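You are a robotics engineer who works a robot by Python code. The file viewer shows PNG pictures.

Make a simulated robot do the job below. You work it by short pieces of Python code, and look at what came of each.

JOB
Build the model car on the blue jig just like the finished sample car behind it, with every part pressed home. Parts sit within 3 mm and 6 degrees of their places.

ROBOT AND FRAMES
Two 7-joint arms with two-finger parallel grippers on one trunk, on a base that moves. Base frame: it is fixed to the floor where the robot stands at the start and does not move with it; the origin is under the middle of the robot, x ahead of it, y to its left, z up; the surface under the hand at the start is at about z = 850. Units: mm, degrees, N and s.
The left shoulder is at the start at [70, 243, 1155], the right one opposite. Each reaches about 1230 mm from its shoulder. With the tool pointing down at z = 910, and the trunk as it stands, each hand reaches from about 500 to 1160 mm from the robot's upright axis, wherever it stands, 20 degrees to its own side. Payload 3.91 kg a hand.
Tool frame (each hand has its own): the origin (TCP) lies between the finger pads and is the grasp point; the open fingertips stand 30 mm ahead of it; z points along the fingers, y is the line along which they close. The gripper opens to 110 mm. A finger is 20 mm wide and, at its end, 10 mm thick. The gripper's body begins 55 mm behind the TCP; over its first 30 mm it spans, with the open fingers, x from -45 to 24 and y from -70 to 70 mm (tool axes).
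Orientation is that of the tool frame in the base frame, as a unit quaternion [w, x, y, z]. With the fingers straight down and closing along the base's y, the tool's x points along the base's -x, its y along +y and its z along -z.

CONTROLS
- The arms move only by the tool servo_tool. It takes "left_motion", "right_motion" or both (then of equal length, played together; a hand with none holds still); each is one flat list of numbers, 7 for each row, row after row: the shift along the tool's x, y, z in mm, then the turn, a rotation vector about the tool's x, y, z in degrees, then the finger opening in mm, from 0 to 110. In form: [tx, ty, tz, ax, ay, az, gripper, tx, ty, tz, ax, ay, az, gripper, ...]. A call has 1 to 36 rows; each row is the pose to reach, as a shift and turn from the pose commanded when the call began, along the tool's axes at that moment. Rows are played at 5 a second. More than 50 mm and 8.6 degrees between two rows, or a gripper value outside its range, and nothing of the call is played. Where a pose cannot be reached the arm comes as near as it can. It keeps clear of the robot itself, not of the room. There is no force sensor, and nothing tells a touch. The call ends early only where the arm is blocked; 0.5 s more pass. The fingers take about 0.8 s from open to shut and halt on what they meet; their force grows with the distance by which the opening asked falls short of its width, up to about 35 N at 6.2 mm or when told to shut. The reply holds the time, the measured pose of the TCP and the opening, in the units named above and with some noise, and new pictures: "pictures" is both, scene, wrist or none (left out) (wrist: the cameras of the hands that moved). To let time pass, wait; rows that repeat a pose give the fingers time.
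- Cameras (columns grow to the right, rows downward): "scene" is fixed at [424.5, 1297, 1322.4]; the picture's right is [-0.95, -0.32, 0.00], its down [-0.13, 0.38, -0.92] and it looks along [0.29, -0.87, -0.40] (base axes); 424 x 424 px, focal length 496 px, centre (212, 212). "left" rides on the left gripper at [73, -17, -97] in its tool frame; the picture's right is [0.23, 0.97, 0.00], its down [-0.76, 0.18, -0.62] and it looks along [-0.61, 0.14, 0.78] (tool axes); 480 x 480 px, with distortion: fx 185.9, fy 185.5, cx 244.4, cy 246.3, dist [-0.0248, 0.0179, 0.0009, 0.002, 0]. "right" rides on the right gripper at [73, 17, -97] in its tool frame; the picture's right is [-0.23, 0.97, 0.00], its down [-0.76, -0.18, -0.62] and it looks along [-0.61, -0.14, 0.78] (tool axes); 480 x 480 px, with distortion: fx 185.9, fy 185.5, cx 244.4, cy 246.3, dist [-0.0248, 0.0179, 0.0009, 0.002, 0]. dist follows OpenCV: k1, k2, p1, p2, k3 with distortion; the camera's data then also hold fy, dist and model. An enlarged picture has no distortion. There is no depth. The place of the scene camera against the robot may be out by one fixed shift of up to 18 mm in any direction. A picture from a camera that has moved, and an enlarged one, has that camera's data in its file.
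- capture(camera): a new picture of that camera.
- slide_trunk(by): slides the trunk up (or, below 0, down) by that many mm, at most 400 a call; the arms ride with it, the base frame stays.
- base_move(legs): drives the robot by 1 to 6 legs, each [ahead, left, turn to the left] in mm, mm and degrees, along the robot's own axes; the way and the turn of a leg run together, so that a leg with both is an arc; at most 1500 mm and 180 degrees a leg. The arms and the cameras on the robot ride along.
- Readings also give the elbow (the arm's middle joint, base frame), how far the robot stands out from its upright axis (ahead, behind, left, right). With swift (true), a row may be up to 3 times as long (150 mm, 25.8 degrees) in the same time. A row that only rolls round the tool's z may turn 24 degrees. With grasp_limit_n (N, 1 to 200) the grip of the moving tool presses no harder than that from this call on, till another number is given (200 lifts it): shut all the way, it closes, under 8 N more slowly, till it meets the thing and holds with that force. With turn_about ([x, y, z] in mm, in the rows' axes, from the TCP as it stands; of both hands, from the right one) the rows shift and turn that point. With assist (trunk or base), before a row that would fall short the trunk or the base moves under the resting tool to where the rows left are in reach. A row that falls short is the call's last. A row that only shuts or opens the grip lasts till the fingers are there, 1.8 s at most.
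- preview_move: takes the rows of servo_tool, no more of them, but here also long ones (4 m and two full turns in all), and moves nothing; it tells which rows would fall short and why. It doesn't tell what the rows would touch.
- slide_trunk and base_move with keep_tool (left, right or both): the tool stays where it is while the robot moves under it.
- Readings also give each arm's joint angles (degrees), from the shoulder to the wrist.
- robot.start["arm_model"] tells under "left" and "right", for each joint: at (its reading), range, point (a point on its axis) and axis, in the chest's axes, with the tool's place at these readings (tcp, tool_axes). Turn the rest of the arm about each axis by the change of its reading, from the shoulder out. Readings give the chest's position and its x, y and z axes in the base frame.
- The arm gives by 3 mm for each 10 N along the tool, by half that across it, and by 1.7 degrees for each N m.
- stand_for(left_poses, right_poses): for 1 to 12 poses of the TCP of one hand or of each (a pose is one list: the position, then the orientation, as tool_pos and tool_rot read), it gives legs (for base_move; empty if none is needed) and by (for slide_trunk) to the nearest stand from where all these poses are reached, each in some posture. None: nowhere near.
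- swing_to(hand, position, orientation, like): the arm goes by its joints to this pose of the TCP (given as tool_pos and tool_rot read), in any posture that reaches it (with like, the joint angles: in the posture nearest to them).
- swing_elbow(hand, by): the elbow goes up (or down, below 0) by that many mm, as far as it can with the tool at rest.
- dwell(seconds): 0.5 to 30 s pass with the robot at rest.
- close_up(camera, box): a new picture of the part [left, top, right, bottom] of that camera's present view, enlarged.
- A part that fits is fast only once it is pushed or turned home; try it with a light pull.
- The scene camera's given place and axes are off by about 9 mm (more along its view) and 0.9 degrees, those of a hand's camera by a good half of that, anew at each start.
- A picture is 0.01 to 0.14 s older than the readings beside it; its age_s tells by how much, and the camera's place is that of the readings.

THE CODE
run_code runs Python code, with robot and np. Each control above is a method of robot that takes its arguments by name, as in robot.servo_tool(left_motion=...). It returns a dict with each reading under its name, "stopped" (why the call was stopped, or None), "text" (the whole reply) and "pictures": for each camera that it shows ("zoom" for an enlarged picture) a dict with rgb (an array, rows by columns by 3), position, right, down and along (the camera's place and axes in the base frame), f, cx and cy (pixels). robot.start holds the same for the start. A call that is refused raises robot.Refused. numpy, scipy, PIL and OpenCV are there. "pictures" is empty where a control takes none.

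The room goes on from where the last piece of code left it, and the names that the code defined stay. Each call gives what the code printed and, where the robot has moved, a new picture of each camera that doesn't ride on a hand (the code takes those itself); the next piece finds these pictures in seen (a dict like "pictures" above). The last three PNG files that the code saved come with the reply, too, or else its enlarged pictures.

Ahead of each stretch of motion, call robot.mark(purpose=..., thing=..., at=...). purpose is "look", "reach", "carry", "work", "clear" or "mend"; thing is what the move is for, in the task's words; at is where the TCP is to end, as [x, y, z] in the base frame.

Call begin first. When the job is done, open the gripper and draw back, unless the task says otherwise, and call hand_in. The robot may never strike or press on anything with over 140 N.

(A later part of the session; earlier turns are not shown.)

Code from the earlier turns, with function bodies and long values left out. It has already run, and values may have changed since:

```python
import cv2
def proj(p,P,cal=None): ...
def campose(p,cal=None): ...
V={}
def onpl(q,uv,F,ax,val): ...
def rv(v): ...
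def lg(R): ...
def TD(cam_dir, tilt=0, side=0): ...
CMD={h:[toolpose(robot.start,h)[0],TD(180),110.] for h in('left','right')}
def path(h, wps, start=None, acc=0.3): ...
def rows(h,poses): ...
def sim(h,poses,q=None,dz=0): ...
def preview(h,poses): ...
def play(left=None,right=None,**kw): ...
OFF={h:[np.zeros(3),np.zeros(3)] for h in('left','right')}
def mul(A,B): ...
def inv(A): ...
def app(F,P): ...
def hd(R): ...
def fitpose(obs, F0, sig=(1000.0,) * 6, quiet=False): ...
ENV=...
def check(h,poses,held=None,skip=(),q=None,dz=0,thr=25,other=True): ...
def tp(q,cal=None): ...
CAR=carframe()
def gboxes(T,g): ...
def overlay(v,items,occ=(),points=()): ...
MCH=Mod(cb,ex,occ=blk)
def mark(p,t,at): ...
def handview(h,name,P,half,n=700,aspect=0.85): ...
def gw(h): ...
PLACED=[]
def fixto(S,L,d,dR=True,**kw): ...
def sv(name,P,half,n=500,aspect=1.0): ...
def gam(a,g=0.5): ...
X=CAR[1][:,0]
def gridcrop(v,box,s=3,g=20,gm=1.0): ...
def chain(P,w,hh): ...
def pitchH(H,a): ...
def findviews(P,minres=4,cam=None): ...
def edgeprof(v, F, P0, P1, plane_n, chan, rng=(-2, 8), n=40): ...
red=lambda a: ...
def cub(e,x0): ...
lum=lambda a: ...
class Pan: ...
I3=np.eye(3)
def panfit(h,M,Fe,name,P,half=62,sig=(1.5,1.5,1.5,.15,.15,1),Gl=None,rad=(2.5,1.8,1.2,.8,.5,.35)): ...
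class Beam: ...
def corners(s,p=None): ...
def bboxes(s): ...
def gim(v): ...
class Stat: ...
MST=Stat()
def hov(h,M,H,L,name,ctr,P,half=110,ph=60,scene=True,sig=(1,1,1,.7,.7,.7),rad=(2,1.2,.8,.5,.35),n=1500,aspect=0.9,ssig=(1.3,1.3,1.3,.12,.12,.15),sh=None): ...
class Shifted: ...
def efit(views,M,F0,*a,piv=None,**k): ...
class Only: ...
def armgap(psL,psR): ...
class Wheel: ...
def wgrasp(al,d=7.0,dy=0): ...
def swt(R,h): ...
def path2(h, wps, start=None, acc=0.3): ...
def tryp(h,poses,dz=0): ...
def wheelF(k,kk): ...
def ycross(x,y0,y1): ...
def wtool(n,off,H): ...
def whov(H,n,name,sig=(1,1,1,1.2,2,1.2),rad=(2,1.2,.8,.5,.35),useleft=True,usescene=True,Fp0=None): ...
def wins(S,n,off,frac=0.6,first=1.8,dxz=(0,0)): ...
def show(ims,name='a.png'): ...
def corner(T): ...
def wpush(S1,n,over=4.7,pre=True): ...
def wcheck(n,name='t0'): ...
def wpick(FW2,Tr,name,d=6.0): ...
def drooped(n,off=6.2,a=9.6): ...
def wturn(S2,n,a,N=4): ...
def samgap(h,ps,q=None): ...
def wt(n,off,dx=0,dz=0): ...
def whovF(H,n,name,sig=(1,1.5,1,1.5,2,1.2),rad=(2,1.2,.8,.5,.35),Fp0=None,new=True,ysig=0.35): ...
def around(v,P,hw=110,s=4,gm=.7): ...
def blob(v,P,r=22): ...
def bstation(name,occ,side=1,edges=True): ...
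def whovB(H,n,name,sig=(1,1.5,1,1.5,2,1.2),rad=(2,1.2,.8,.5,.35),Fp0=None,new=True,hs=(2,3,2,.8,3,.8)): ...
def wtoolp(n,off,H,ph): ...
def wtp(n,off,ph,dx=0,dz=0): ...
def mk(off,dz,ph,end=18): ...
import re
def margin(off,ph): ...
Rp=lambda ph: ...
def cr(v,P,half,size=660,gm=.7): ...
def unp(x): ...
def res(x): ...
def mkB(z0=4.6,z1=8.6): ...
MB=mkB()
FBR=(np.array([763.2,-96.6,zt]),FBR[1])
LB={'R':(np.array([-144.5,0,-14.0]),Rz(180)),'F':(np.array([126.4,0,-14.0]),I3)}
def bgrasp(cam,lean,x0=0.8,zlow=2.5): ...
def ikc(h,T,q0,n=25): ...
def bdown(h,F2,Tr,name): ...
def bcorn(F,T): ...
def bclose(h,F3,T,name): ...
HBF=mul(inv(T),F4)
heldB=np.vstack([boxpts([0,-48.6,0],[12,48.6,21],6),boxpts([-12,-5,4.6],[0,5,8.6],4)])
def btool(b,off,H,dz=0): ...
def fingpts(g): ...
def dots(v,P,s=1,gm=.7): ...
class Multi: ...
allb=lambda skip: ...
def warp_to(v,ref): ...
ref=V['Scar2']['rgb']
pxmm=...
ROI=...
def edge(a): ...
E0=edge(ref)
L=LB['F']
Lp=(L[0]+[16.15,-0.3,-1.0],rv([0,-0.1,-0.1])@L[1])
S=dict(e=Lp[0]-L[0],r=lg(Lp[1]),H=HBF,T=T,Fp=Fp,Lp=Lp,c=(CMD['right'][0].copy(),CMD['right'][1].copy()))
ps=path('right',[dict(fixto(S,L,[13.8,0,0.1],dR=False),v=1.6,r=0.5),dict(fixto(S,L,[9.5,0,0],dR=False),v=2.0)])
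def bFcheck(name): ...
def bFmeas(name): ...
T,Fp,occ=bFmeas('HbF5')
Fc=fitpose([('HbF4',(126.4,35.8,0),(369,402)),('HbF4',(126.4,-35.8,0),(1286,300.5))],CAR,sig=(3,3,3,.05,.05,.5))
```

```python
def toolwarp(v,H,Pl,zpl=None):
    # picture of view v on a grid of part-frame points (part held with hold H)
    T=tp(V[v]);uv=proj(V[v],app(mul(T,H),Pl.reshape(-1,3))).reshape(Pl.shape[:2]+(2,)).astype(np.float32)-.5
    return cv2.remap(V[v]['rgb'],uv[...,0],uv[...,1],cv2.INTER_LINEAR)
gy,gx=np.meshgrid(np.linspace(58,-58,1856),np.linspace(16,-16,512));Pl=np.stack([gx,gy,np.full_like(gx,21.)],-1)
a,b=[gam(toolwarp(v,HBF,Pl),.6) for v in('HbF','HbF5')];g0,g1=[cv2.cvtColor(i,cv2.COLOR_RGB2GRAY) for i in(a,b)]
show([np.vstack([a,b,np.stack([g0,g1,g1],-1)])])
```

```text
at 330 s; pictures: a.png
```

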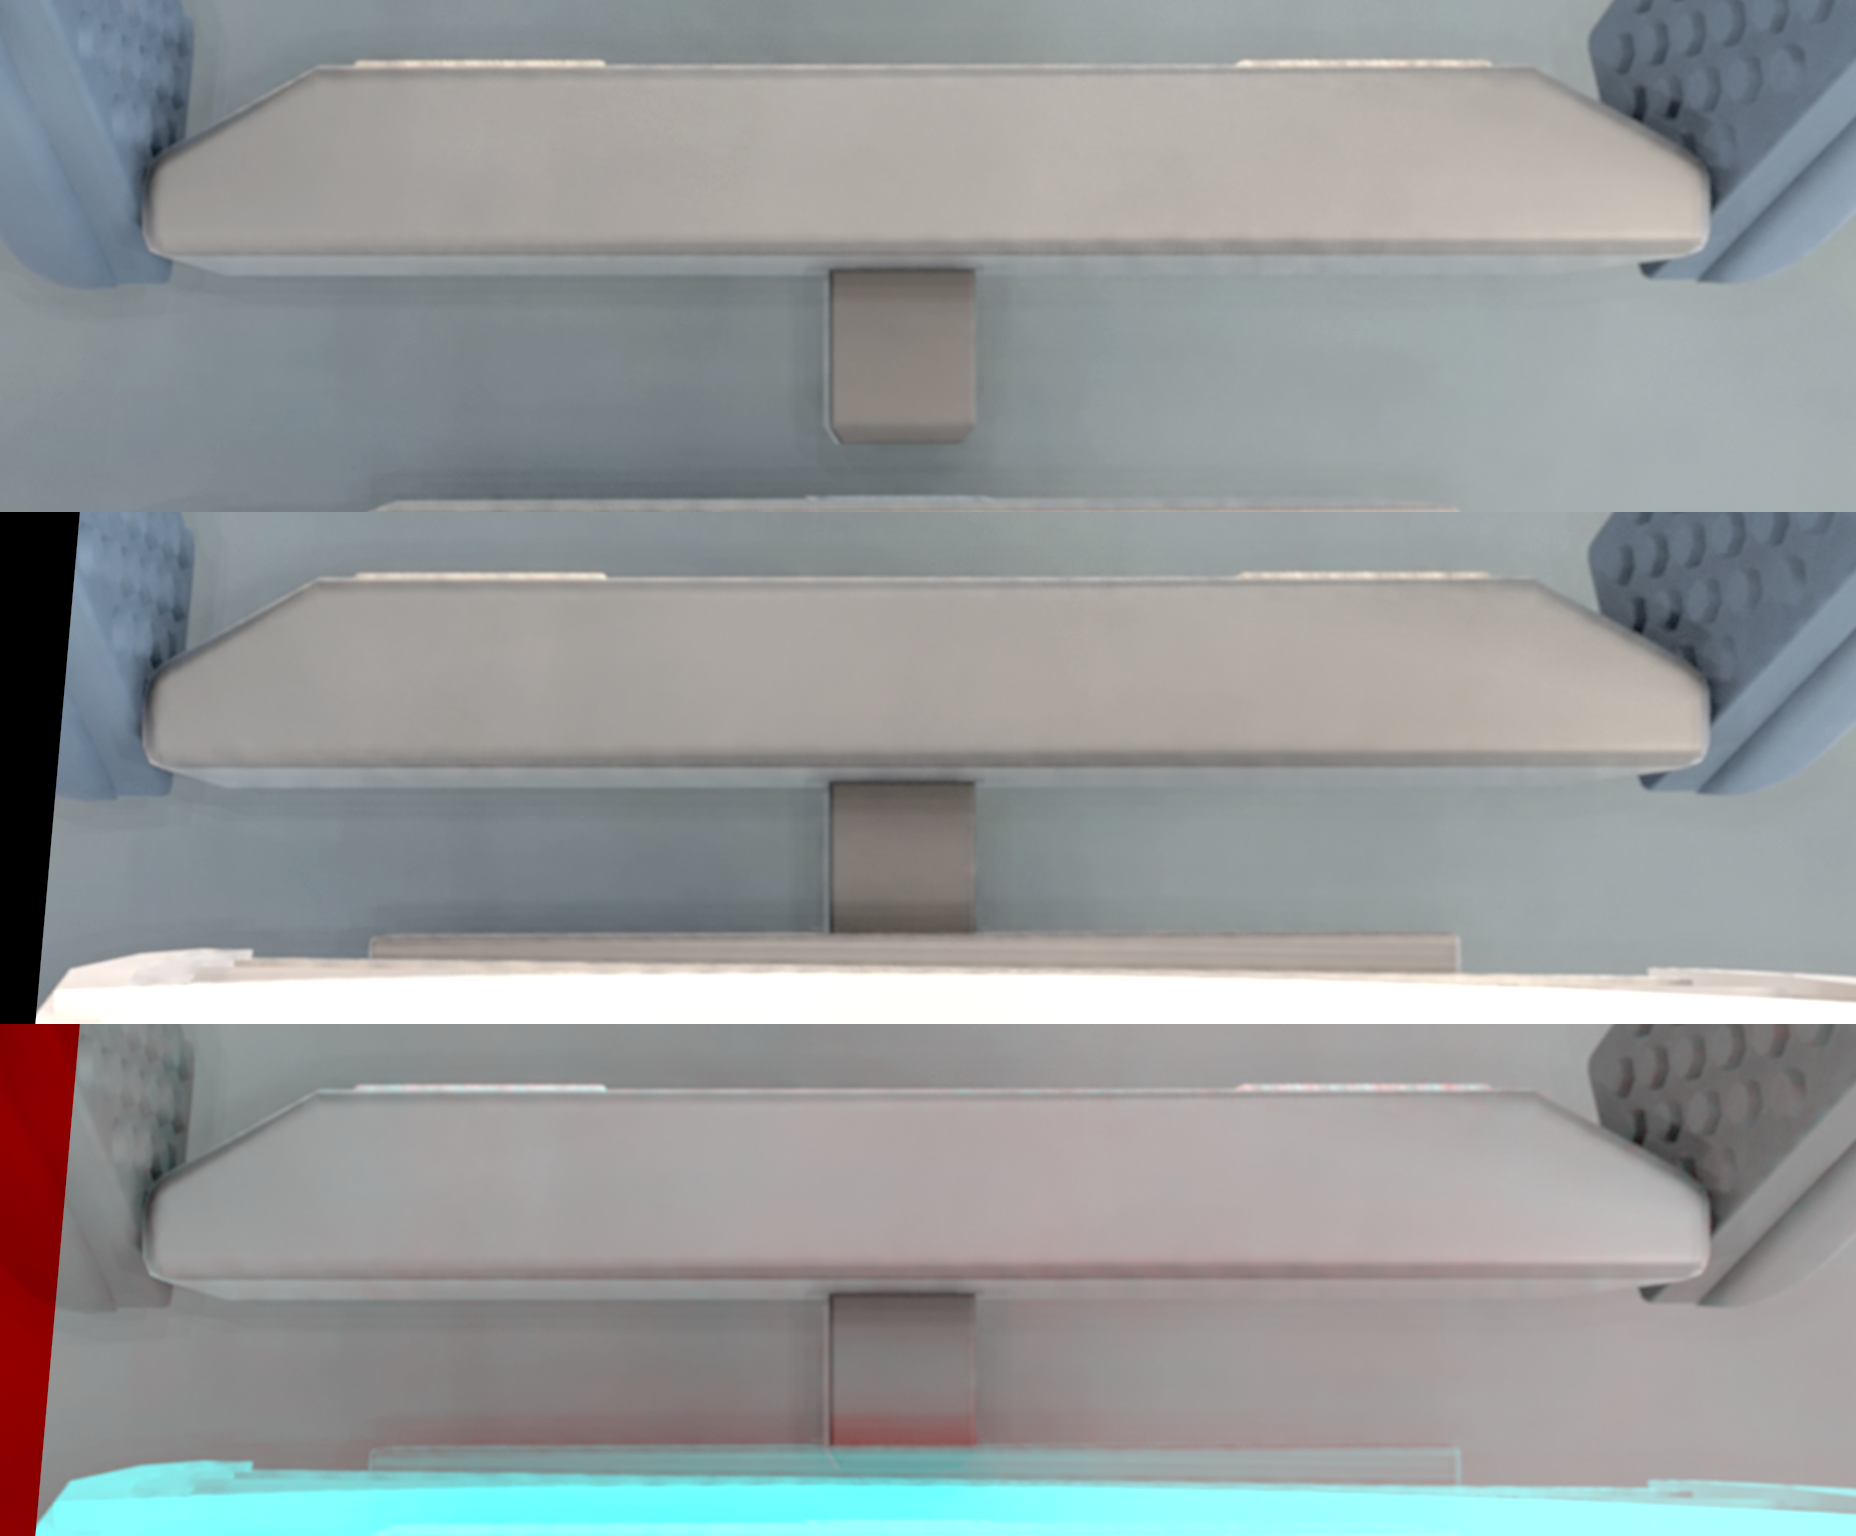

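```python
c=CMD['right'];play(right=path('right',[dict(p=c[0]-X*4.5+[0,0,0.2],v=2.0)]))
handview('right','HbF6',app(CAR,[132,0,0]),62,n=1500,aspect=0.5)
b=gam(toolwarp('HbF6',HBF,Pl),.6);g1=cv2.cvtColor(b,cv2.COLOR_RGB2GRAY);show([np.vstack([b,np.stack([g0,g1,g1],-1)])])
```

```text
right t 331.4 pos [578.4 178.1 922.3] d [-1.05 -1.78  0.77] drot [-0.27  0.07 -0.03] grip 96.7 q [91.5, 20.9, -98.0, 115.1, -88.3, 57.9, -9.8] elb [588.0, -400.6, 1162.2]
at 331 s; pictures: scene, a.png
```

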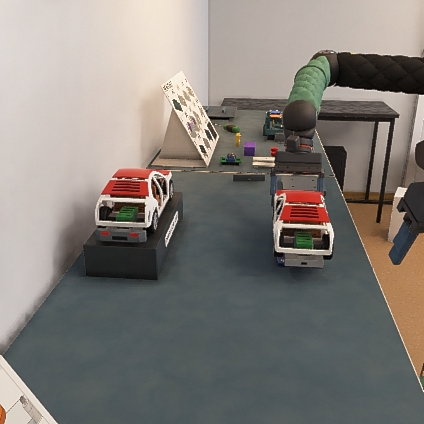

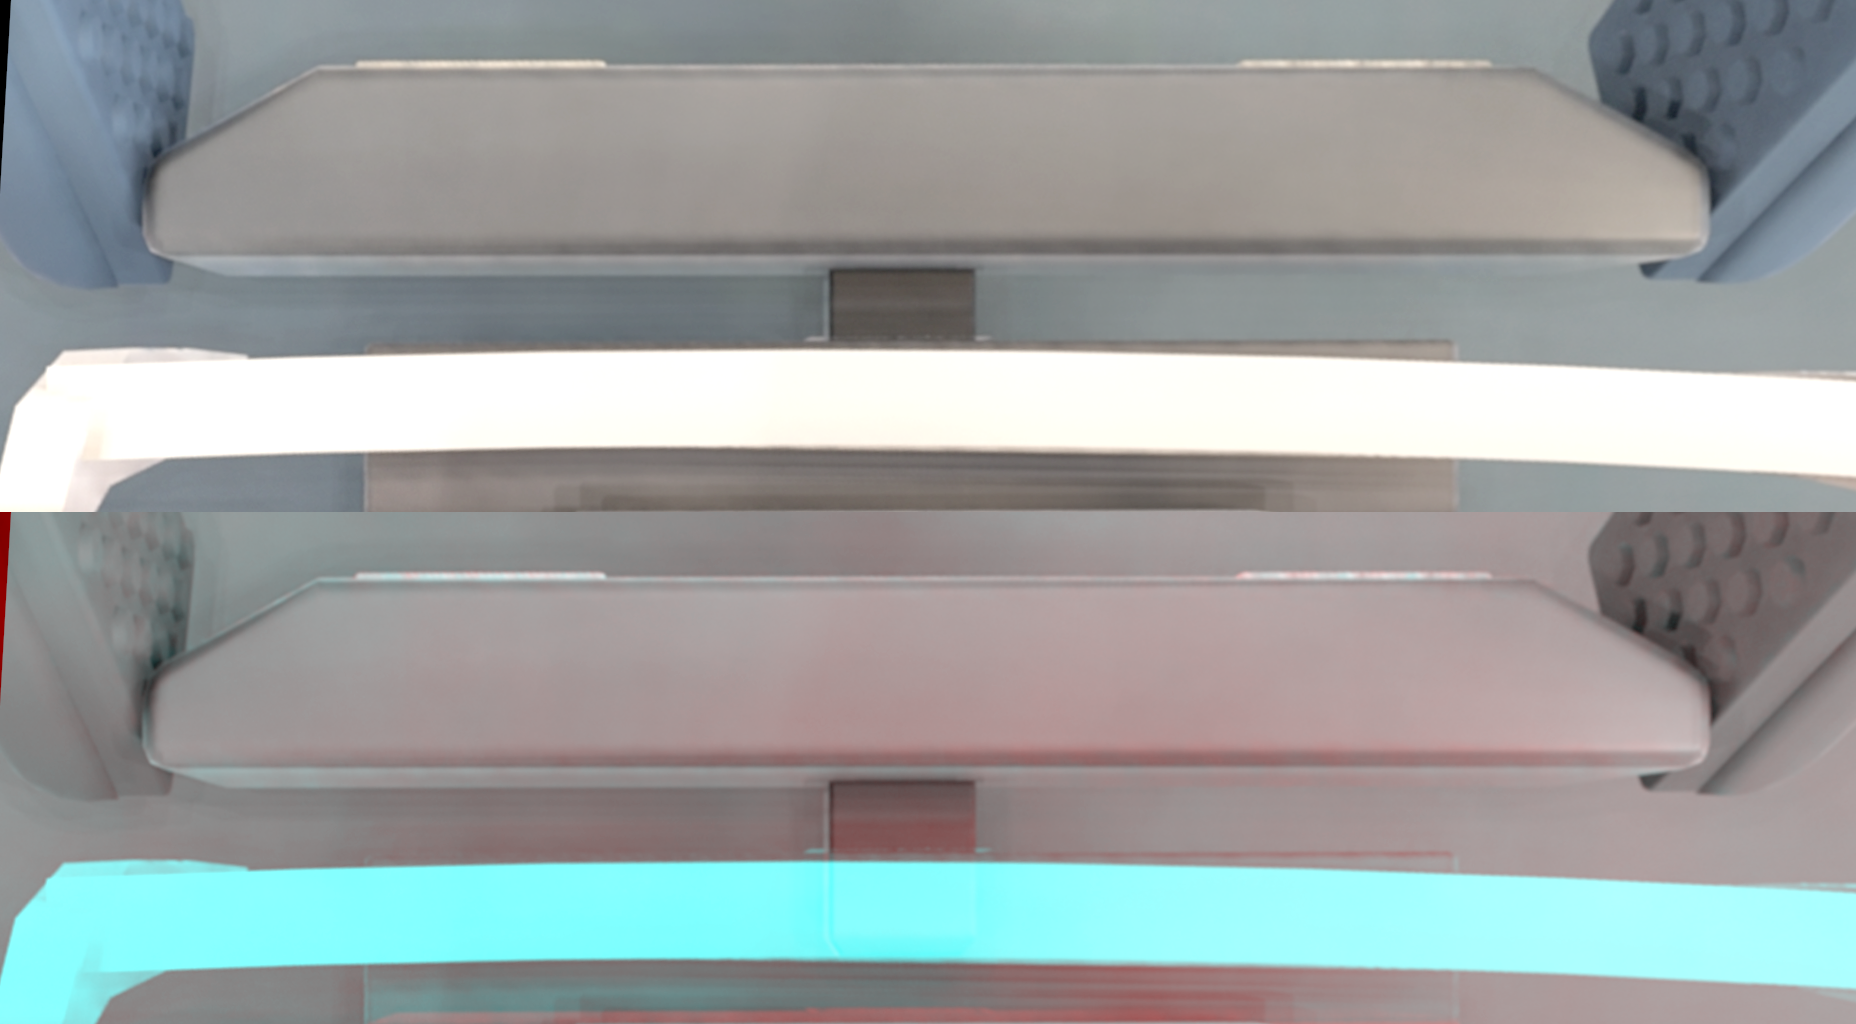

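```python
c=CMD['right'];mark('work','front bumper',btool('F',0,HBF)[0])
ps=[(c[0]-X*d+[0,0,z],c[1],0) for d,z in((2.4,0),(4.8,0),(6.9,-.4),(8.8,-.9),(8.8,-.9),(8.8,-.9),(7,-.4),(5.4,0))]
play(right=ps)
handview('right','HbF7',app(CAR,[128,0,0]),64,n=1500,aspect=0.5)
b=gam(toolwarp('HbF7',HBF,Pl),.6);g1=cv2.cvtColor(b,cv2.COLOR_RGB2GRAY);show([np.vstack([b,np.stack([g0,g1,g1],-1)])])
```

```text
right t 333.1 pos [578.7 182.7 922.9] d [ 0.43 -2.45  1.37] drot [-0.36  0.   -0.13] grip 96.7 q [91.5, 20.3, -97.9, 114.8, -88.4, 58.1, -9.6] elb [590.5, -397.7, 1164.1]
at 333 s; pictures: scene, a.png
```

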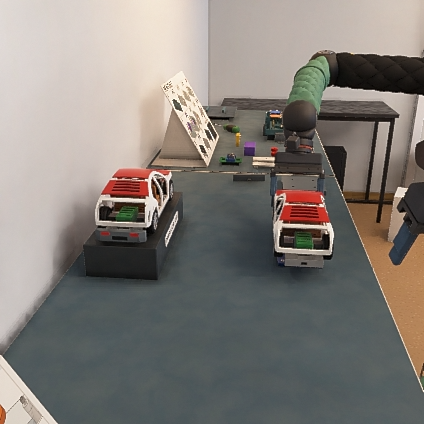

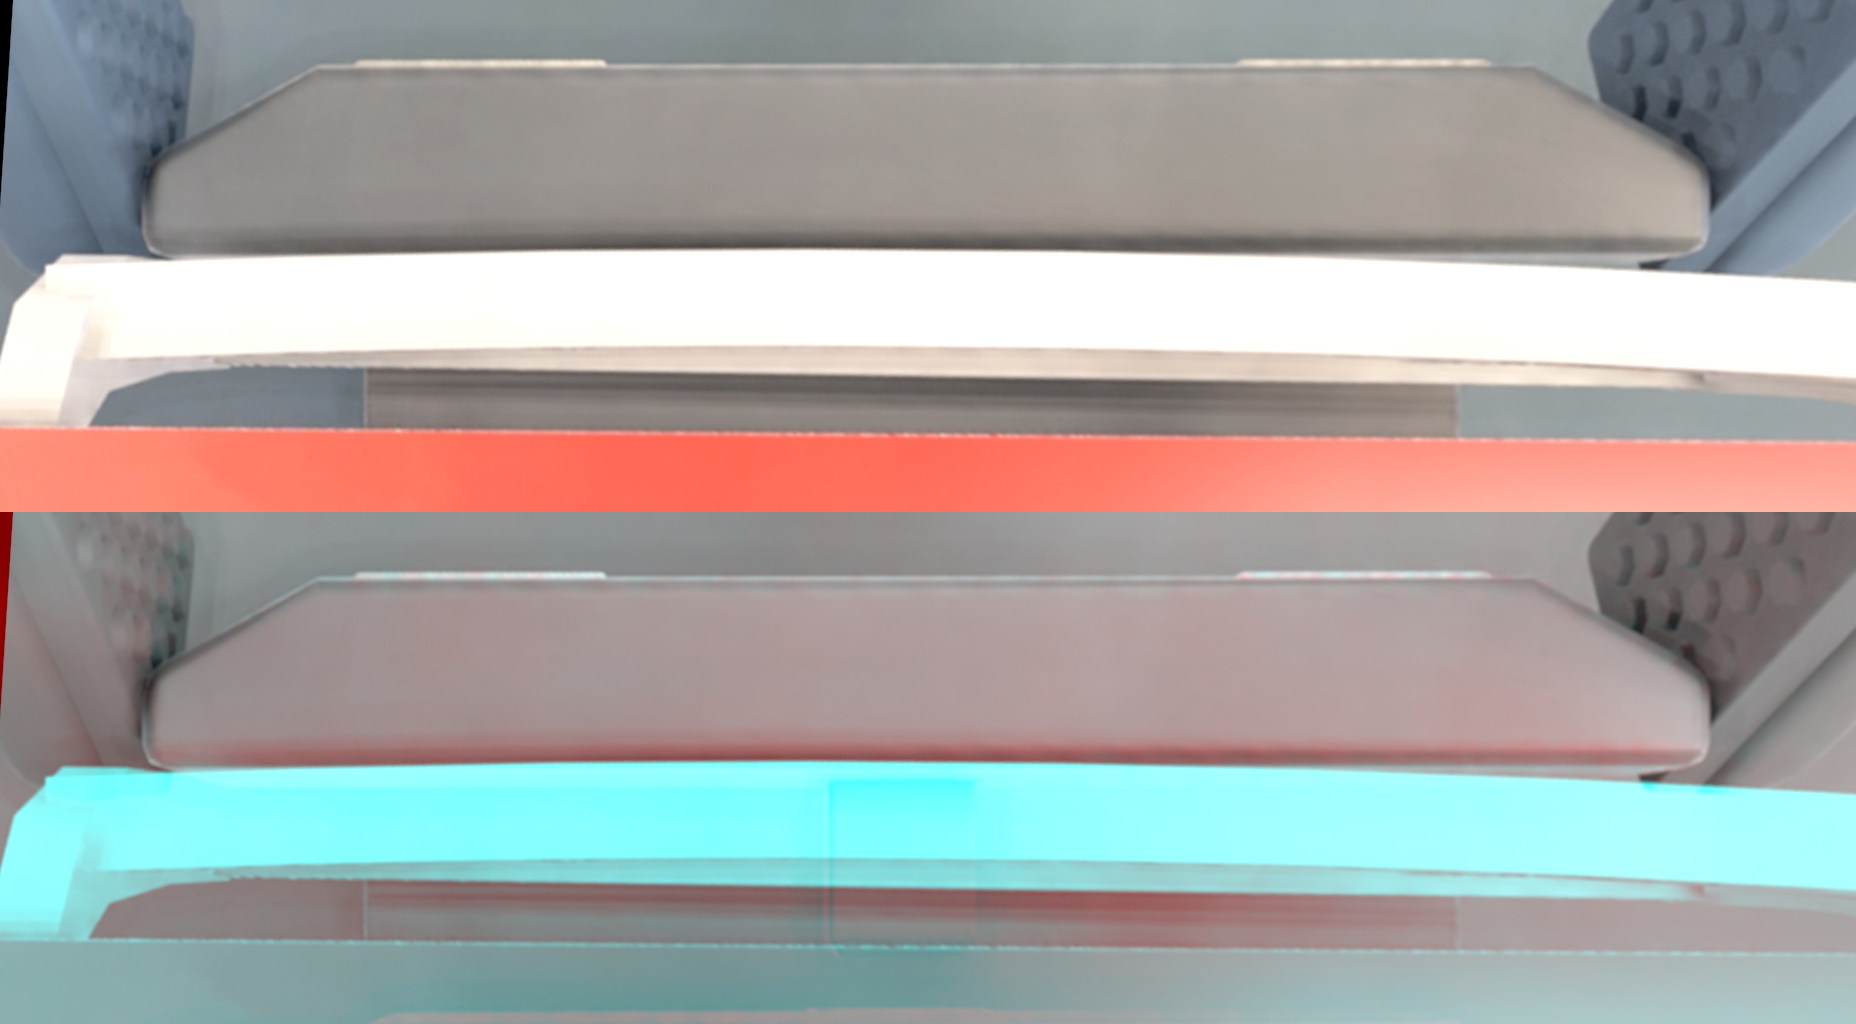

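```python
def cagecheck(name):
    sv(name,app(CAR,[-10,0,35]),85,n=1500,aspect=1.0);E=edge(V[name]['rgb']);o=[]
    R2=dict(ROI,battery=(640,1060,720,1350),boss=(1000,1190,1060,1330))
    for k,(x0,y0,x1,y1) in R2.items():
        m=cv2.matchTemplate(E[y0-2:y1+2,x0-26:x1+26],E0[y0:y1,x0:x1],cv2.TM_CCOEFF_NORMED);j,i=np.unravel_index(m.argmax(),m.shape)
        o.append('%s %.1f(%.1f)'%(k,-(i-26)/pxmm,m.max()))
    print(o);g0,g1=[cv2.cvtColor(V[v]['rgb'],cv2.COLOR_RGB2GRAY) for v in('Scar2',name)];return np.stack([g0,g1,g1],-1)
show([cagecheck('Scar3')[200:1500,100:1450]])
```

```text
['rearFar 0.0(1.0)', 'rearNear 0.0(1.0)', 'hatchFar 0.0(1.0)', 'hatchNear 0.0(1.0)', 'Bfar 0.0(1.0)', 'fendFar 0.0(1.0)', 'battery 0.0(1.0)', 'boss 0.0(1.0)']
at 333 s; pictures: a.png
```

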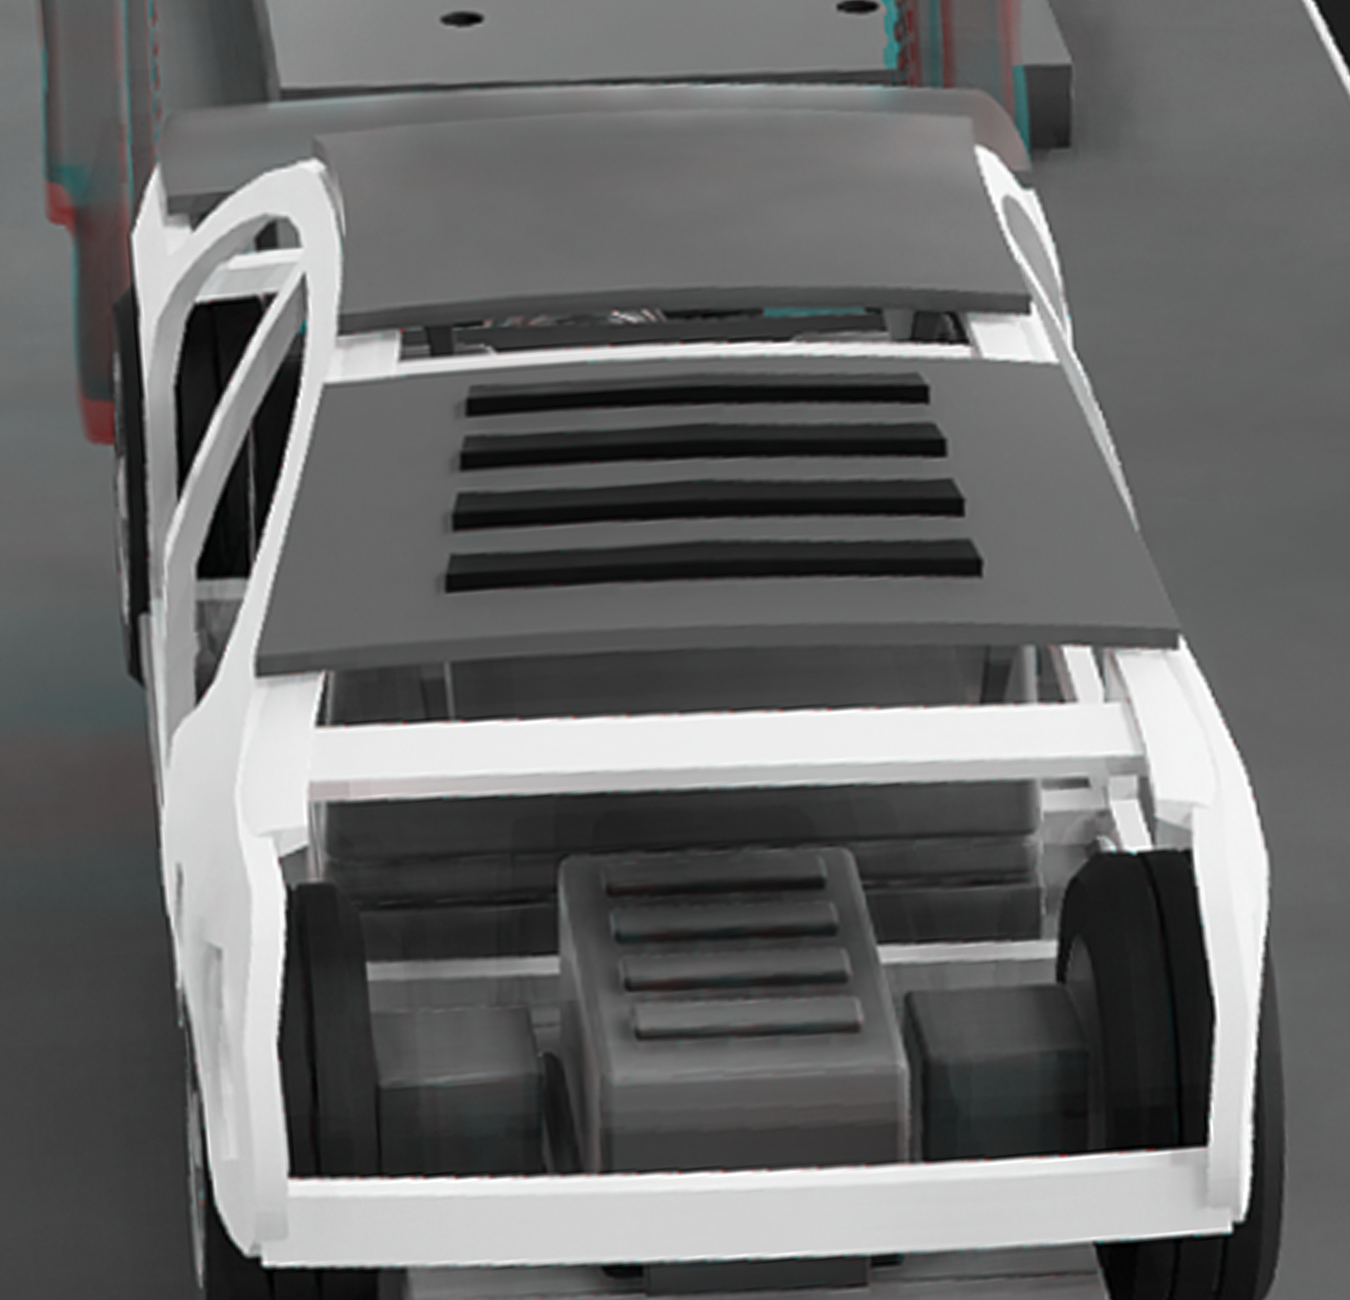

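```python
c=CMD['right'];p=c[0]+X*20+[0,0,10];mark('clear','front bumper',p)
play(right=[(c[0],c[1],106),(c[0]+X*0.5,c[1],106)]+path('right',[dict(p=p,v=10)],start=(c[0]+X*0.5,c[1],106)))
handview('right','HbF8',app(CAR,[130,0,0]),62,n=1800,aspect=0.45);print(app(inv(CAR),campose(V['HbF8'])[0]))
show([gridcrop('HbF8',[0,0,1800,810],1.05,50,.6)])
```

```text
right t 334.8 pos [580.6 163.6 933. ] d [-2.04 -2.03  1.47] drot [-0.04  0.18 -0.01] grip 106.0 q [91.8, 22.7, -97.1, 115.9, -87.0, 58.6, -11.1] elb [583.3, -419.5, 1166.6]
[135.95  16.61 149.47]
at 335 s; pictures: scene, a.png
```

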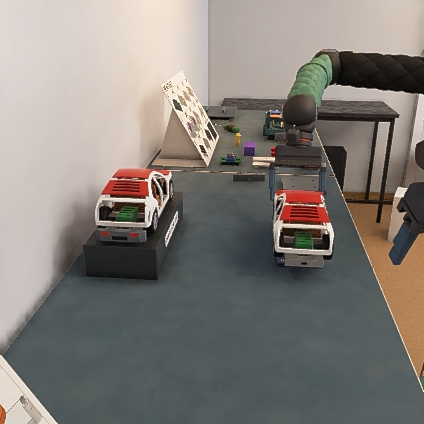

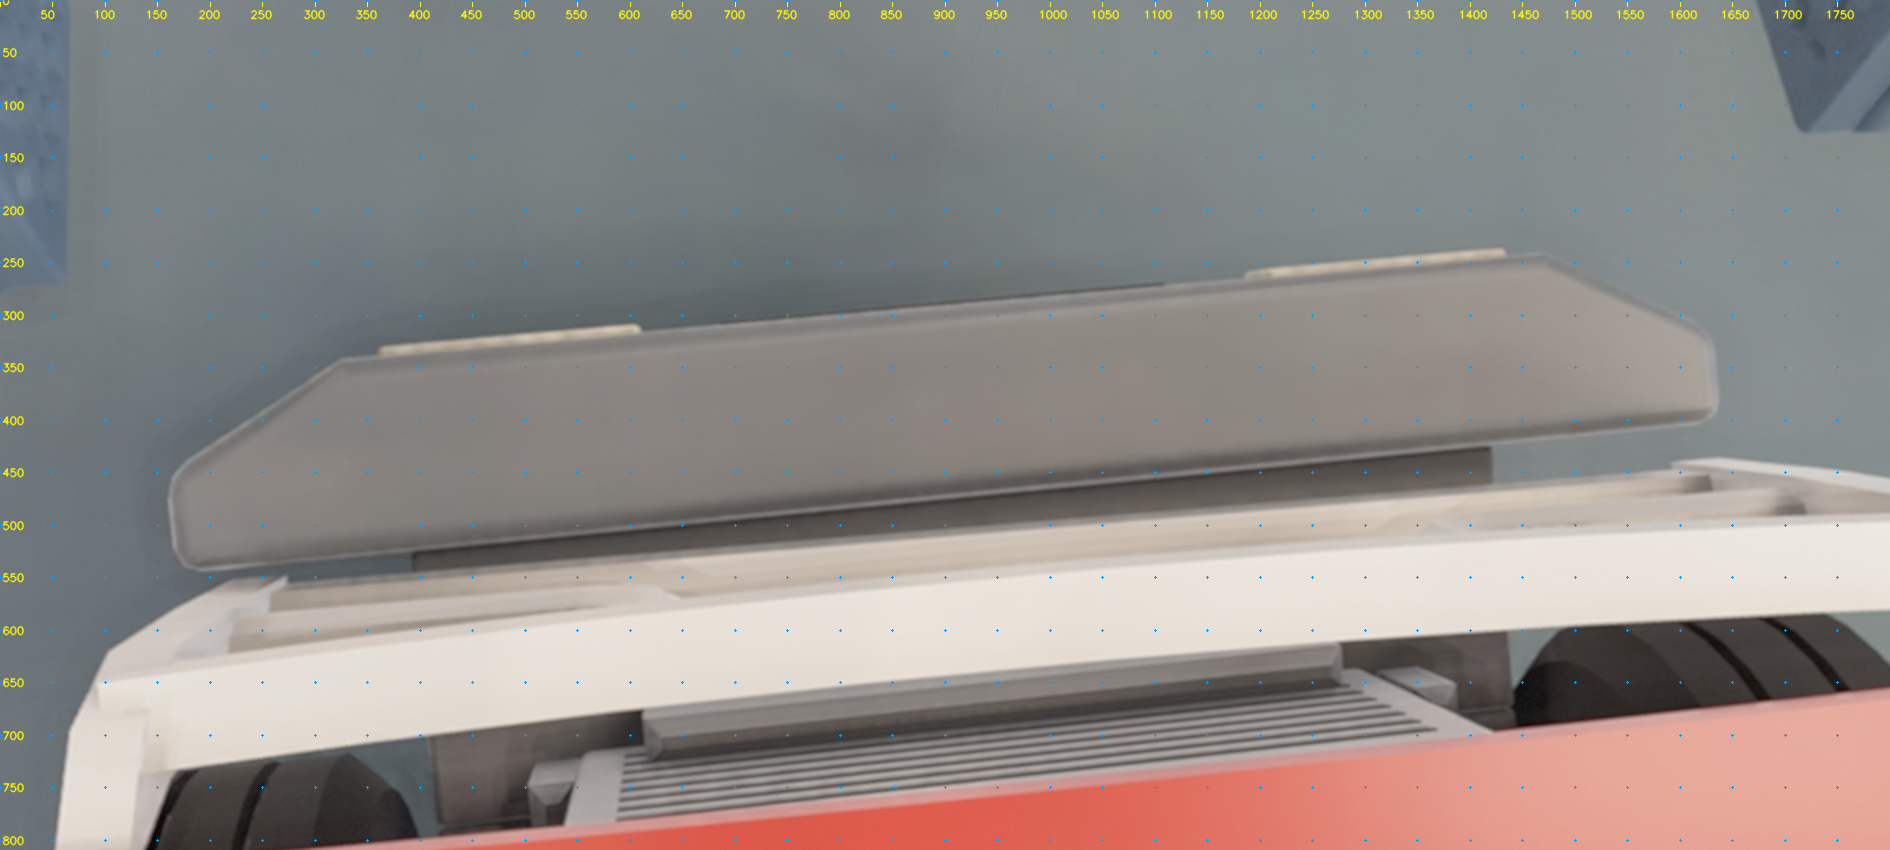

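```python
PLACED.append((MB,LB['F']));Fp=mul(CAR,LB['F']);ENV['bFP']=(app(Fp,[6,0,10.5]),Fp[1],np.array([6,48.6,10.5]))
LO={'right':-77,'left':-110}
def swt(R,h):
    z=R[:,2];ax=np.cross([0,0,-1.],z);s=np.linalg.norm(ax);a=np.degrees(np.arctan2(s,-z[2]));lean=ax/s*a if s>1e-9 else np.zeros(3)
    hh=hd(rv(-lean)@R);return lean,(hh-LO[h])%360+LO[h]
print({k:v for k,v in robot.start.items() if 'tool_pos' in k}, OFF['left'][0])
GBl2=bgrasp('in',22,x0=0.3,zlow=2.2);GR=mul(FBR,GBl2);cl=CMD['left'];cr_=CMD['right']
psL=path2('left',[dict(p=[520,420,1075],R=rv(swt(cl[1],'left')[0]*0.3)@TD(117),r=90),dict(p=GR[0]-120*GR[1][:,2]+[-25,70,0],R=GR[1],g=110,r=50),dict(p=GR[0]-32*GR[1][:,2]-OFF['left'][0],v=28)])
psR=path2('right',[dict(p=cr_[0]+X*70+[0,0,45],v=30,r=40),dict(p=[520,-400,1050],R=TD(85,-5),g=70)])
check('left',psL,thr=40,other=False);check('right',psR,thr=25,other=False);print(armgap(psL,psR));print(preview('left',psL),preview('right',psR))
qL=sim('left',psL);print(np.round([q for q,e in qL][::3]))
```

```text
{'left_tool_pos': [540.0, 487.8, 1142.9], 'right_tool_pos': [739.2, -34.5, 1205.2]} [-1.9 -1.   0.9]
left 25 rows; ik err 0.1 q end [  90.    6.  -98.   78.   93. -104.    2.] {'fing-table': (31.7, 24), 'fing-bumpR': (17.8, 24)}
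right 17 rows; ik err 0.2 q end [108.  82. -98. 132. -79.  92. -35.] {'fing-bFP': (17.0, 0)}
[365, 365, 365, 365, 365, 365, 365, 365, 365, 365, 365, 365, 365, 365, 359, 339, 311, 278, 251, 233, 225, 221, 221, 222, 223]
left hand would fall short: row 14, 15, 16, 17, 18, 19, 20, 21, 22, 23, 24, 25 (row 14: the arm would meet the other arm; short by 15.0 mm and 1.0 degrees; another posture of the arm reaches the last pose; with assist the robot looks for a place from which the rows are in reach) every row is in reach
[[ 101.  123.  -89.  129.  112.  -87.  -52.]
 [  99.  111.  -86.  133.  108.  -86.  -38.]
 [  98.   92.  -84.  133.  102.  -90.  -20.]
 [  97.   72.  -85.  130.   99.  -94.   -6.]
 [  96.   54.  -88.  123.   96.  -98.    4.]
 [  96.   36.  -91.  111.   96. -102.    8.]
 [  95.   20.  -94.   95.   97. -106.    7.]
 [  93.   10.  -96.   82.   95. -107.    3.]
 [  90.    6.  -98.   78.   93. -104.    2.]]
at 335 s; pictures: scene
```

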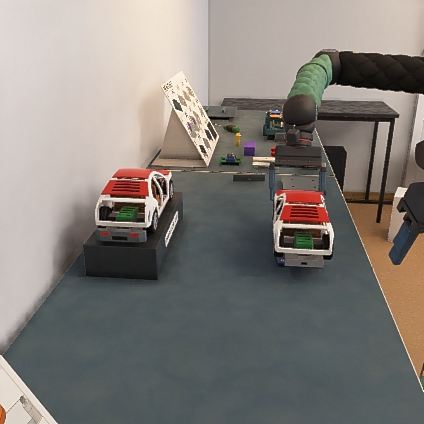

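```python
psR=path2('right',[dict(p=cr_[0]+X*70+[0,0,45],v=30,r=40),dict(p=[525,-350,1045],R=TD(88,-8),g=70)])
pad=lambda ps,n:ps+[ps[-1]]*(n-len(ps));n=max(len(psL),len(psR));print(min(armgap(psL,psR)))
t=robot.preview_move(left_motion=rows('left',pad(psL,n)),right_motion=rows('right',pad(psR,n)))['text'];print(t)
if 'every row' in t:
    mark('reach','rear bumper',GR[0]);play(left=psL,right=psR)
    GBl=GBl2;F2,Tr,b=panfit('left',MB,FBR,'GbR',[3,0,12],half=75,Gl=GBl,sig=(3,3,2,.1,.1,2),rad=(4,3,2,1.2,.8,.5,.35));print(F2[0],hd(F2[1]));show([gam(b,.7)])
```

```text
199
every row is in reach
left t 340.9 pos [ 773.8 -126.2  912.5] d [-2.38 -1.59  0.17] drot [-0.27  0.01  0.15] grip 107.6 q [94.9, 6.7, -103.2, 80.6, 98.1, -99.8, 3.7] elb [610.2, 270.4, 1191.7]
right t 340.9 pos [ 523.3 -351.1 1046.2] d [-1.7 -1.1  1.2] drot [0.12 0.28 0.23] grip 70.9 q [107.0, 78.9, -96.5, 134.8, -76.6, 88.1, -32.0] elb [203.6, -767.2, 1193.5]
efit d [ 0.76  1.21 -0.52  0.   -0.03 -0.15] sd [0.09 0.14 0.67 0.1  0.1  0.1 ] n [333] med [0.07]
left tool - grasp (tool axes) [ -0.26  -0.33 -31.28] rot [ 0.36 -0.14 -0.11]
[764.6  -96.88 849.28] -69.26922587810968
at 341 s; pictures: scene, a.png
```

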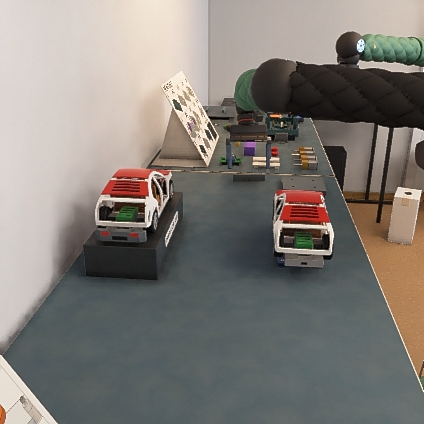

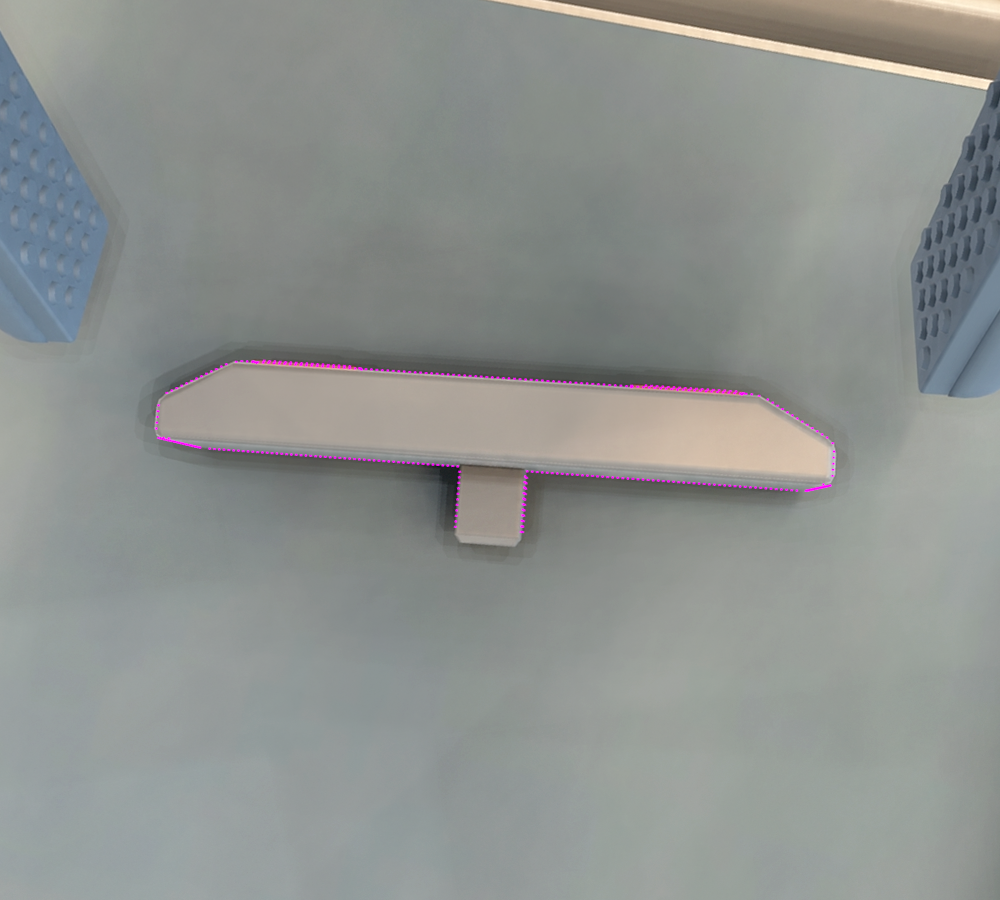

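```python
F3,T,b=bdown('left',F2,Tr,'rear bumper')
e=mul(inv(F3),T)[0]-GBl[0];print(e)
if np.linalg.norm(e)<2.5:
    F4,T=bclose('left',F3,T,'IbR');HBR=mul(inv(T),F4);print(HBR[0],lg(HBR[1]@inv(GBl)[1].T))
else:show([gam(b,.7)])
```

```text
left t 342.2 pos [ 771.5 -115.   883.9] d [-0.75 -1.67  0.48] drot [ 0.01  0.06 -0.01] grip 107.6 q [94.7, 7.4, -105.3, 81.9, 97.7, -98.0, 3.8] elb [610.4, 279.5, 1184.1]
efit d [ 0.09 -0.39 -1.11  0.   -0.03  0.05] sd [0.1  0.12 0.46 0.1  0.1  0.1 ] n [335] med [0.07]
left tool - grasp (tool axes) [ 0.92  0.17 -1.14] rot [-0.16  0.31  0.08]
corners [array([-2.  ,  0.27, 11.2 ]), array([16.5 ,  0.24,  3.61])]
[-0.43  0.17  1.4 ]
left t 343.3 pos [ 770.3 -114.5  882.3] d [-1.94 -0.71  0.28] drot [ 0.31  0.3  -0.06] grip 96.8 q [94.5, 7.2, -105.3, 81.6, 97.7, -98.3, 3.8] elb [610.6, 275.1, 1183.3]
efit d [-0.93 -0.71  0.44  0.03 -0.32 -0.07] sd [0.12 0.16 0.75 0.39 0.38 0.12] n [327] med [0.07]
left tool - grasp (tool axes) [-1.32 -0.1   0.94] rot [-0.02  0.98  0.12]
corners [array([-0.98, -0.06,  8.68]), array([17.44, -0.11,  0.87])]
[ 5.71  0.07 37.61] [ 0.02 -0.98 -0.12]
at 343 s; pictures: scene, a.png
```

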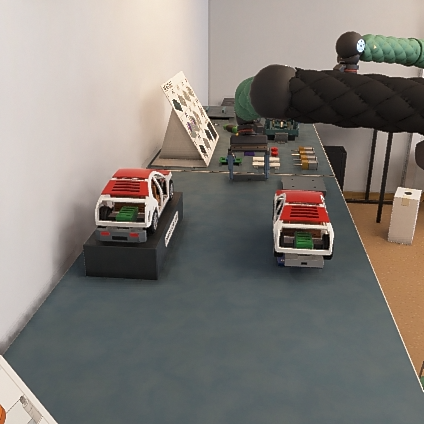

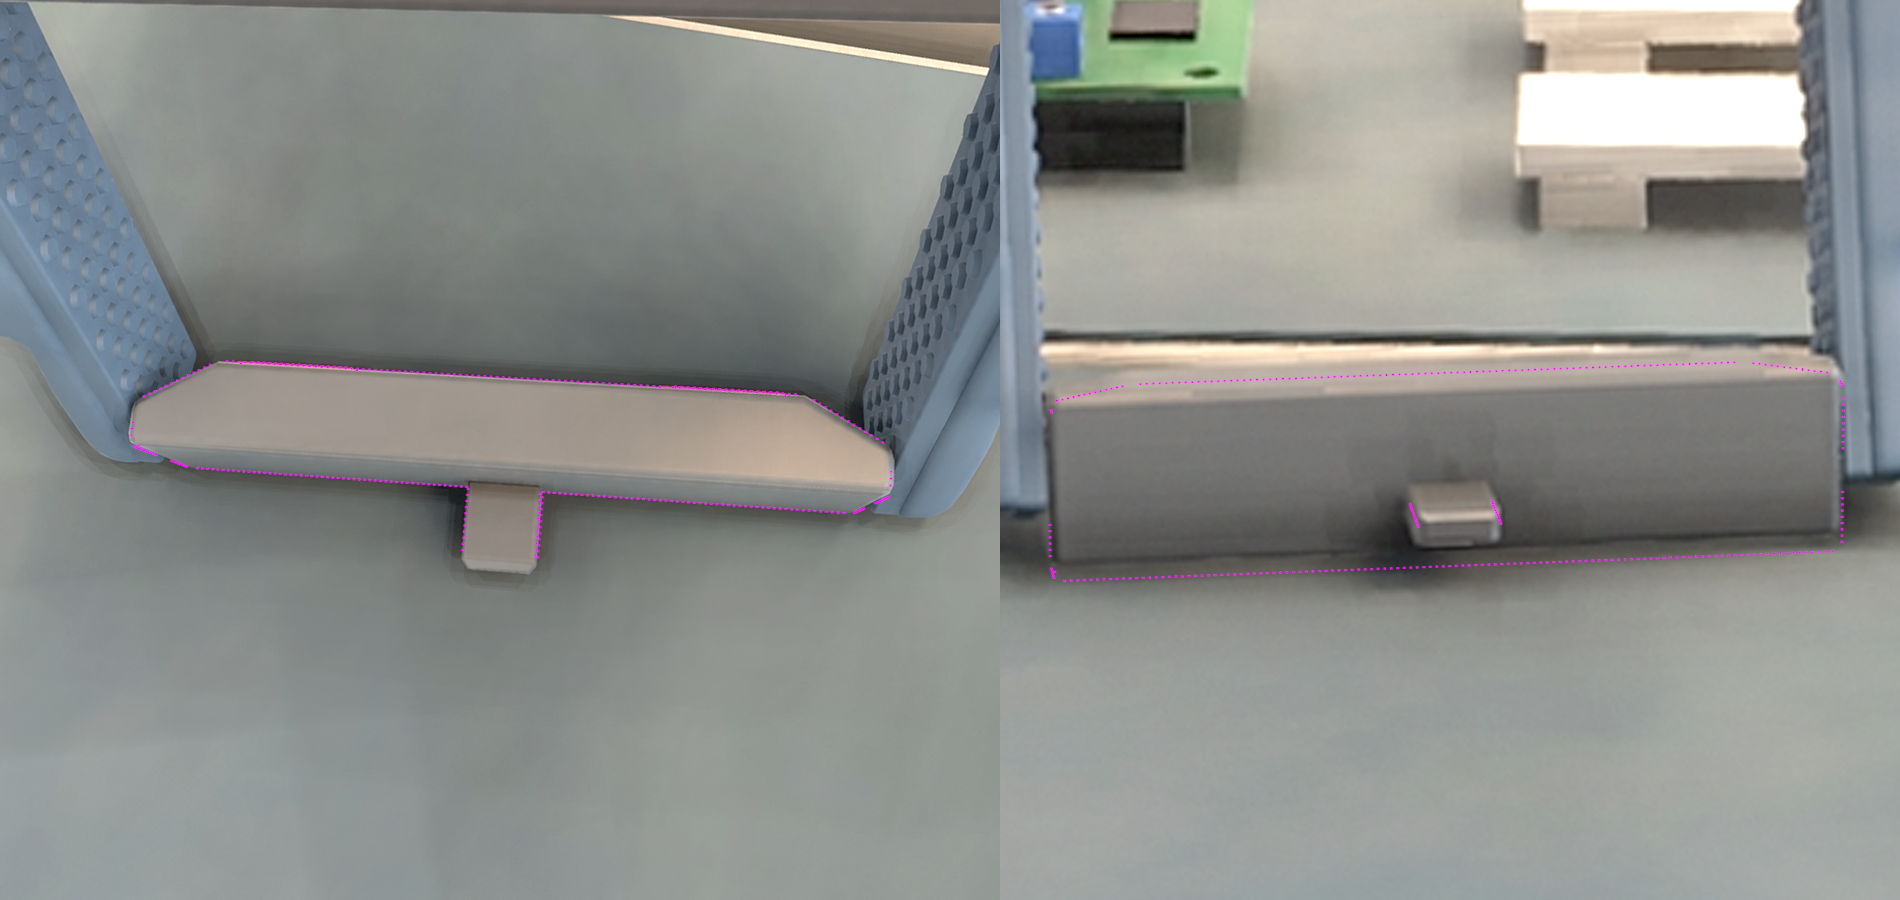

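```python
ENV.pop('bumpR');c=CMD['left'];offL=np.array([-1.6,-0.8,1.0]);Th=btool('R',17,HBR);l0,h0=swt(c[1],'left');l1,h1=swt(Th[1],'left');print(h0,h1)
Rm=lambda u:rv(l0+(l1-l0)*u)@TD(h0+(h1-h0)*u)
psL=path2('left',[dict(p=c[0]+[0,0,35],v=16,r=20),dict(p=[690,130,1055],R=Rm(0.38),r=70),dict(p=[535,480,1045],R=Rm(0.82),r=55),dict(p=btool('R',48,HBR,22)[0],R=Th[1],r=22),dict(p=btool('R',30,HBR,0)[0]-offL,v=18,r=8),dict(p=Th[0]-offL,v=10)])
check('left',psL,held=app(HBR,heldB),thr=30);print(np.round([q for q,e in sim('left',psL)][::4]))
print([round(np.linalg.norm(lg(R@c[1].T))) for p,R,g in psL])
```

```text
110.69916782174795 -77.50896450573767
left 32 rows; ik err 243.3 q end [  14.   58.    5.  137.   93. -115. -172.] {'fing-table': (10.9, 0), 'held-table': (9.5, 0), 'fing-chassis': (15.4, 31), 'held-chassis': (4.4, 31), 'held-batP': (25.4, 31), 'held-cage5': (29.7, 20), 'held-cage6': (29.7, 20), 'held-cage87': (22.2, 25), 'fing-cage88': (22.7, 31), 'held-cage88': (17.8, 31), 'fing-rfP0': (29.4, 19), 'held-rfP0': (24.6, 20), 'fing-rfP1': (29.4, 19), 'held-rfP1': (24.6, 20), 'held-rfP2': (27.3, 19)}
[[  94.    7. -105.   81.   98.  -98.    3.]
 [  97.   14. -102.   89.   98.  -98.   -9.]
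 [  99.   29.  -98.  103.   99.  -96.  -40.]
 [ 101.   44.  -93.  113.  100.  -95.  -74.]
 [  98.   62.  -89.  122.  100.  -92. -113.]
 [  96.   80.  -87.  126.  103.  -88. -157.]
 [  16.   62.    9.  130.   97. -115. -172.]
 [  12.   59.   10.  136.   96. -115. -172.]]
[0, 0, 2, 6, 13, 21, 29, 37, 45, 52, 60, 68, 76, 83, 91, 99, 106, 114, 122, 129, 137, 144, 152, 159, 166, 174, 180, 175, 172, 172, 172, 172]
at 343 s; pictures: none, as the robot has not moved
```

```python
LO['left']=-72;l0,h0=swt(c[1],'left');l1,h1=swt(Th[1],'left');print(h0,h1)
psL=path2('left',[dict(p=c[0]+[0,0,35],v=16,r=20),dict(p=[695,130,1060],R=Rm(0.38),r=70),dict(p=[535,490,1055],R=Rm(0.84),r=50),dict(p=btool('R',48,HBR,22)[0],R=Th[1],r=22),dict(p=btool('R',30,HBR,0)[0]-offL,v=18,r=8),dict(p=Th[0]-offL,v=10)])
check('left',psL,held=app(HBR,heldB),thr=30);print(np.round([q for q,e in sim('left',psL)][::4]))
print([round(np.linalg.norm(lg(R@c[1].T))) for p,R,g in psL]);print(preview('left',psL));print(samgap('left',psL))
```

```text
110.69916782174795 282.49103549426235
left 30 rows; ik err 0.3 q end [ 105.   98. -110.  125.  103.  -72.  126.] {'fing-table': (10.8, 0), 'held-table': (9.5, 0), 'fing-chassis': (15.4, 29), 'held-chassis': (4.4, 29), 'held-batP': (25.4, 29), 'fing-cage88': (22.7, 29), 'held-cage88': (17.8, 29), 'held-rfP0': (27.8, 17), 'held-rfP1': (27.3, 17), 'held-rfP2': (28.5, 17)}
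[[  94.    7. -105.   81.   98.  -98.    3.]
 [  98.   14. -103.   89.  100.  -97.   16.]
 [ 103.   30. -101.  104.  101.  -93.   45.]
 [ 108.   47. -101.  114.  103.  -90.   70.]
 [ 110.   67. -101.  123.  103.  -87.   90.]
 [ 111.   86. -101.  125.  106.  -87.  104.]
 [ 108.   98. -106.  124.  106.  -80.  119.]
 [ 105.   99. -110.  125.  104.  -72.  126.]]
[0, 0, 1, 6, 13, 21, 29, 37, 44, 52, 60, 68, 75, 83, 91, 98, 106, 113, 121, 129, 136, 143, 150, 157, 164, 169, 172, 172, 172, 172]
every row is in reach
{'fing': (203.3, 12), 'palm': (206.4, 13), 'cam': (256.5, 29), 'wrist': (239.9, 13), 'arm': (218.4, 0)}
at 343 s; pictures: scene
```

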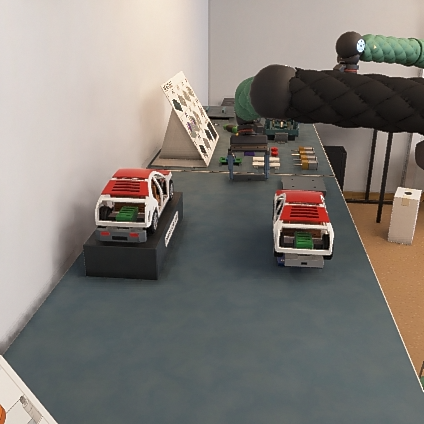

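```python
mark('carry','rear bumper',btool('R',0,HBR)[0]);play(left=psL)
handview('left','HbR',app(CAR,[-148,0,0]),66,n=1500,aspect=0.6);sv('HbRs',app(CAR,[-160,0,-3]),66,n=1300,aspect=0.55)
T=tp(V['HbR']);Fp=mul(T,HBR);occ=gboxes(T,gw('left'));print(app(inv(CAR),campose(V['HbR'])[0]),mul(inv(CAR),Fp)[0]-LB['R'][0])
show([gam(overlay('HbR',[(MB,Fp),(MCH,CAR)],occ),.8)]);show([gam(overlay('HbRs',[(MB,Fp),(MCH,CAR)],occ),.8)],'b.png')
```

```text
left t 350.5 pos [504.8 504.7 920.3] d [-1.71 -0.02  1.62] drot [ 0.09 -0.04 -0.22] grip 96.8 q [101.3, 98.4, -107.0, 126.8, 103.1, -71.3, 127.5] elb [28.0, 781.8, 1133.7]
[-143.28   14.25  143.6 ] [-17.01  -0.98  -0.69]
at 350 s; pictures: scene, a.png, b.png
```

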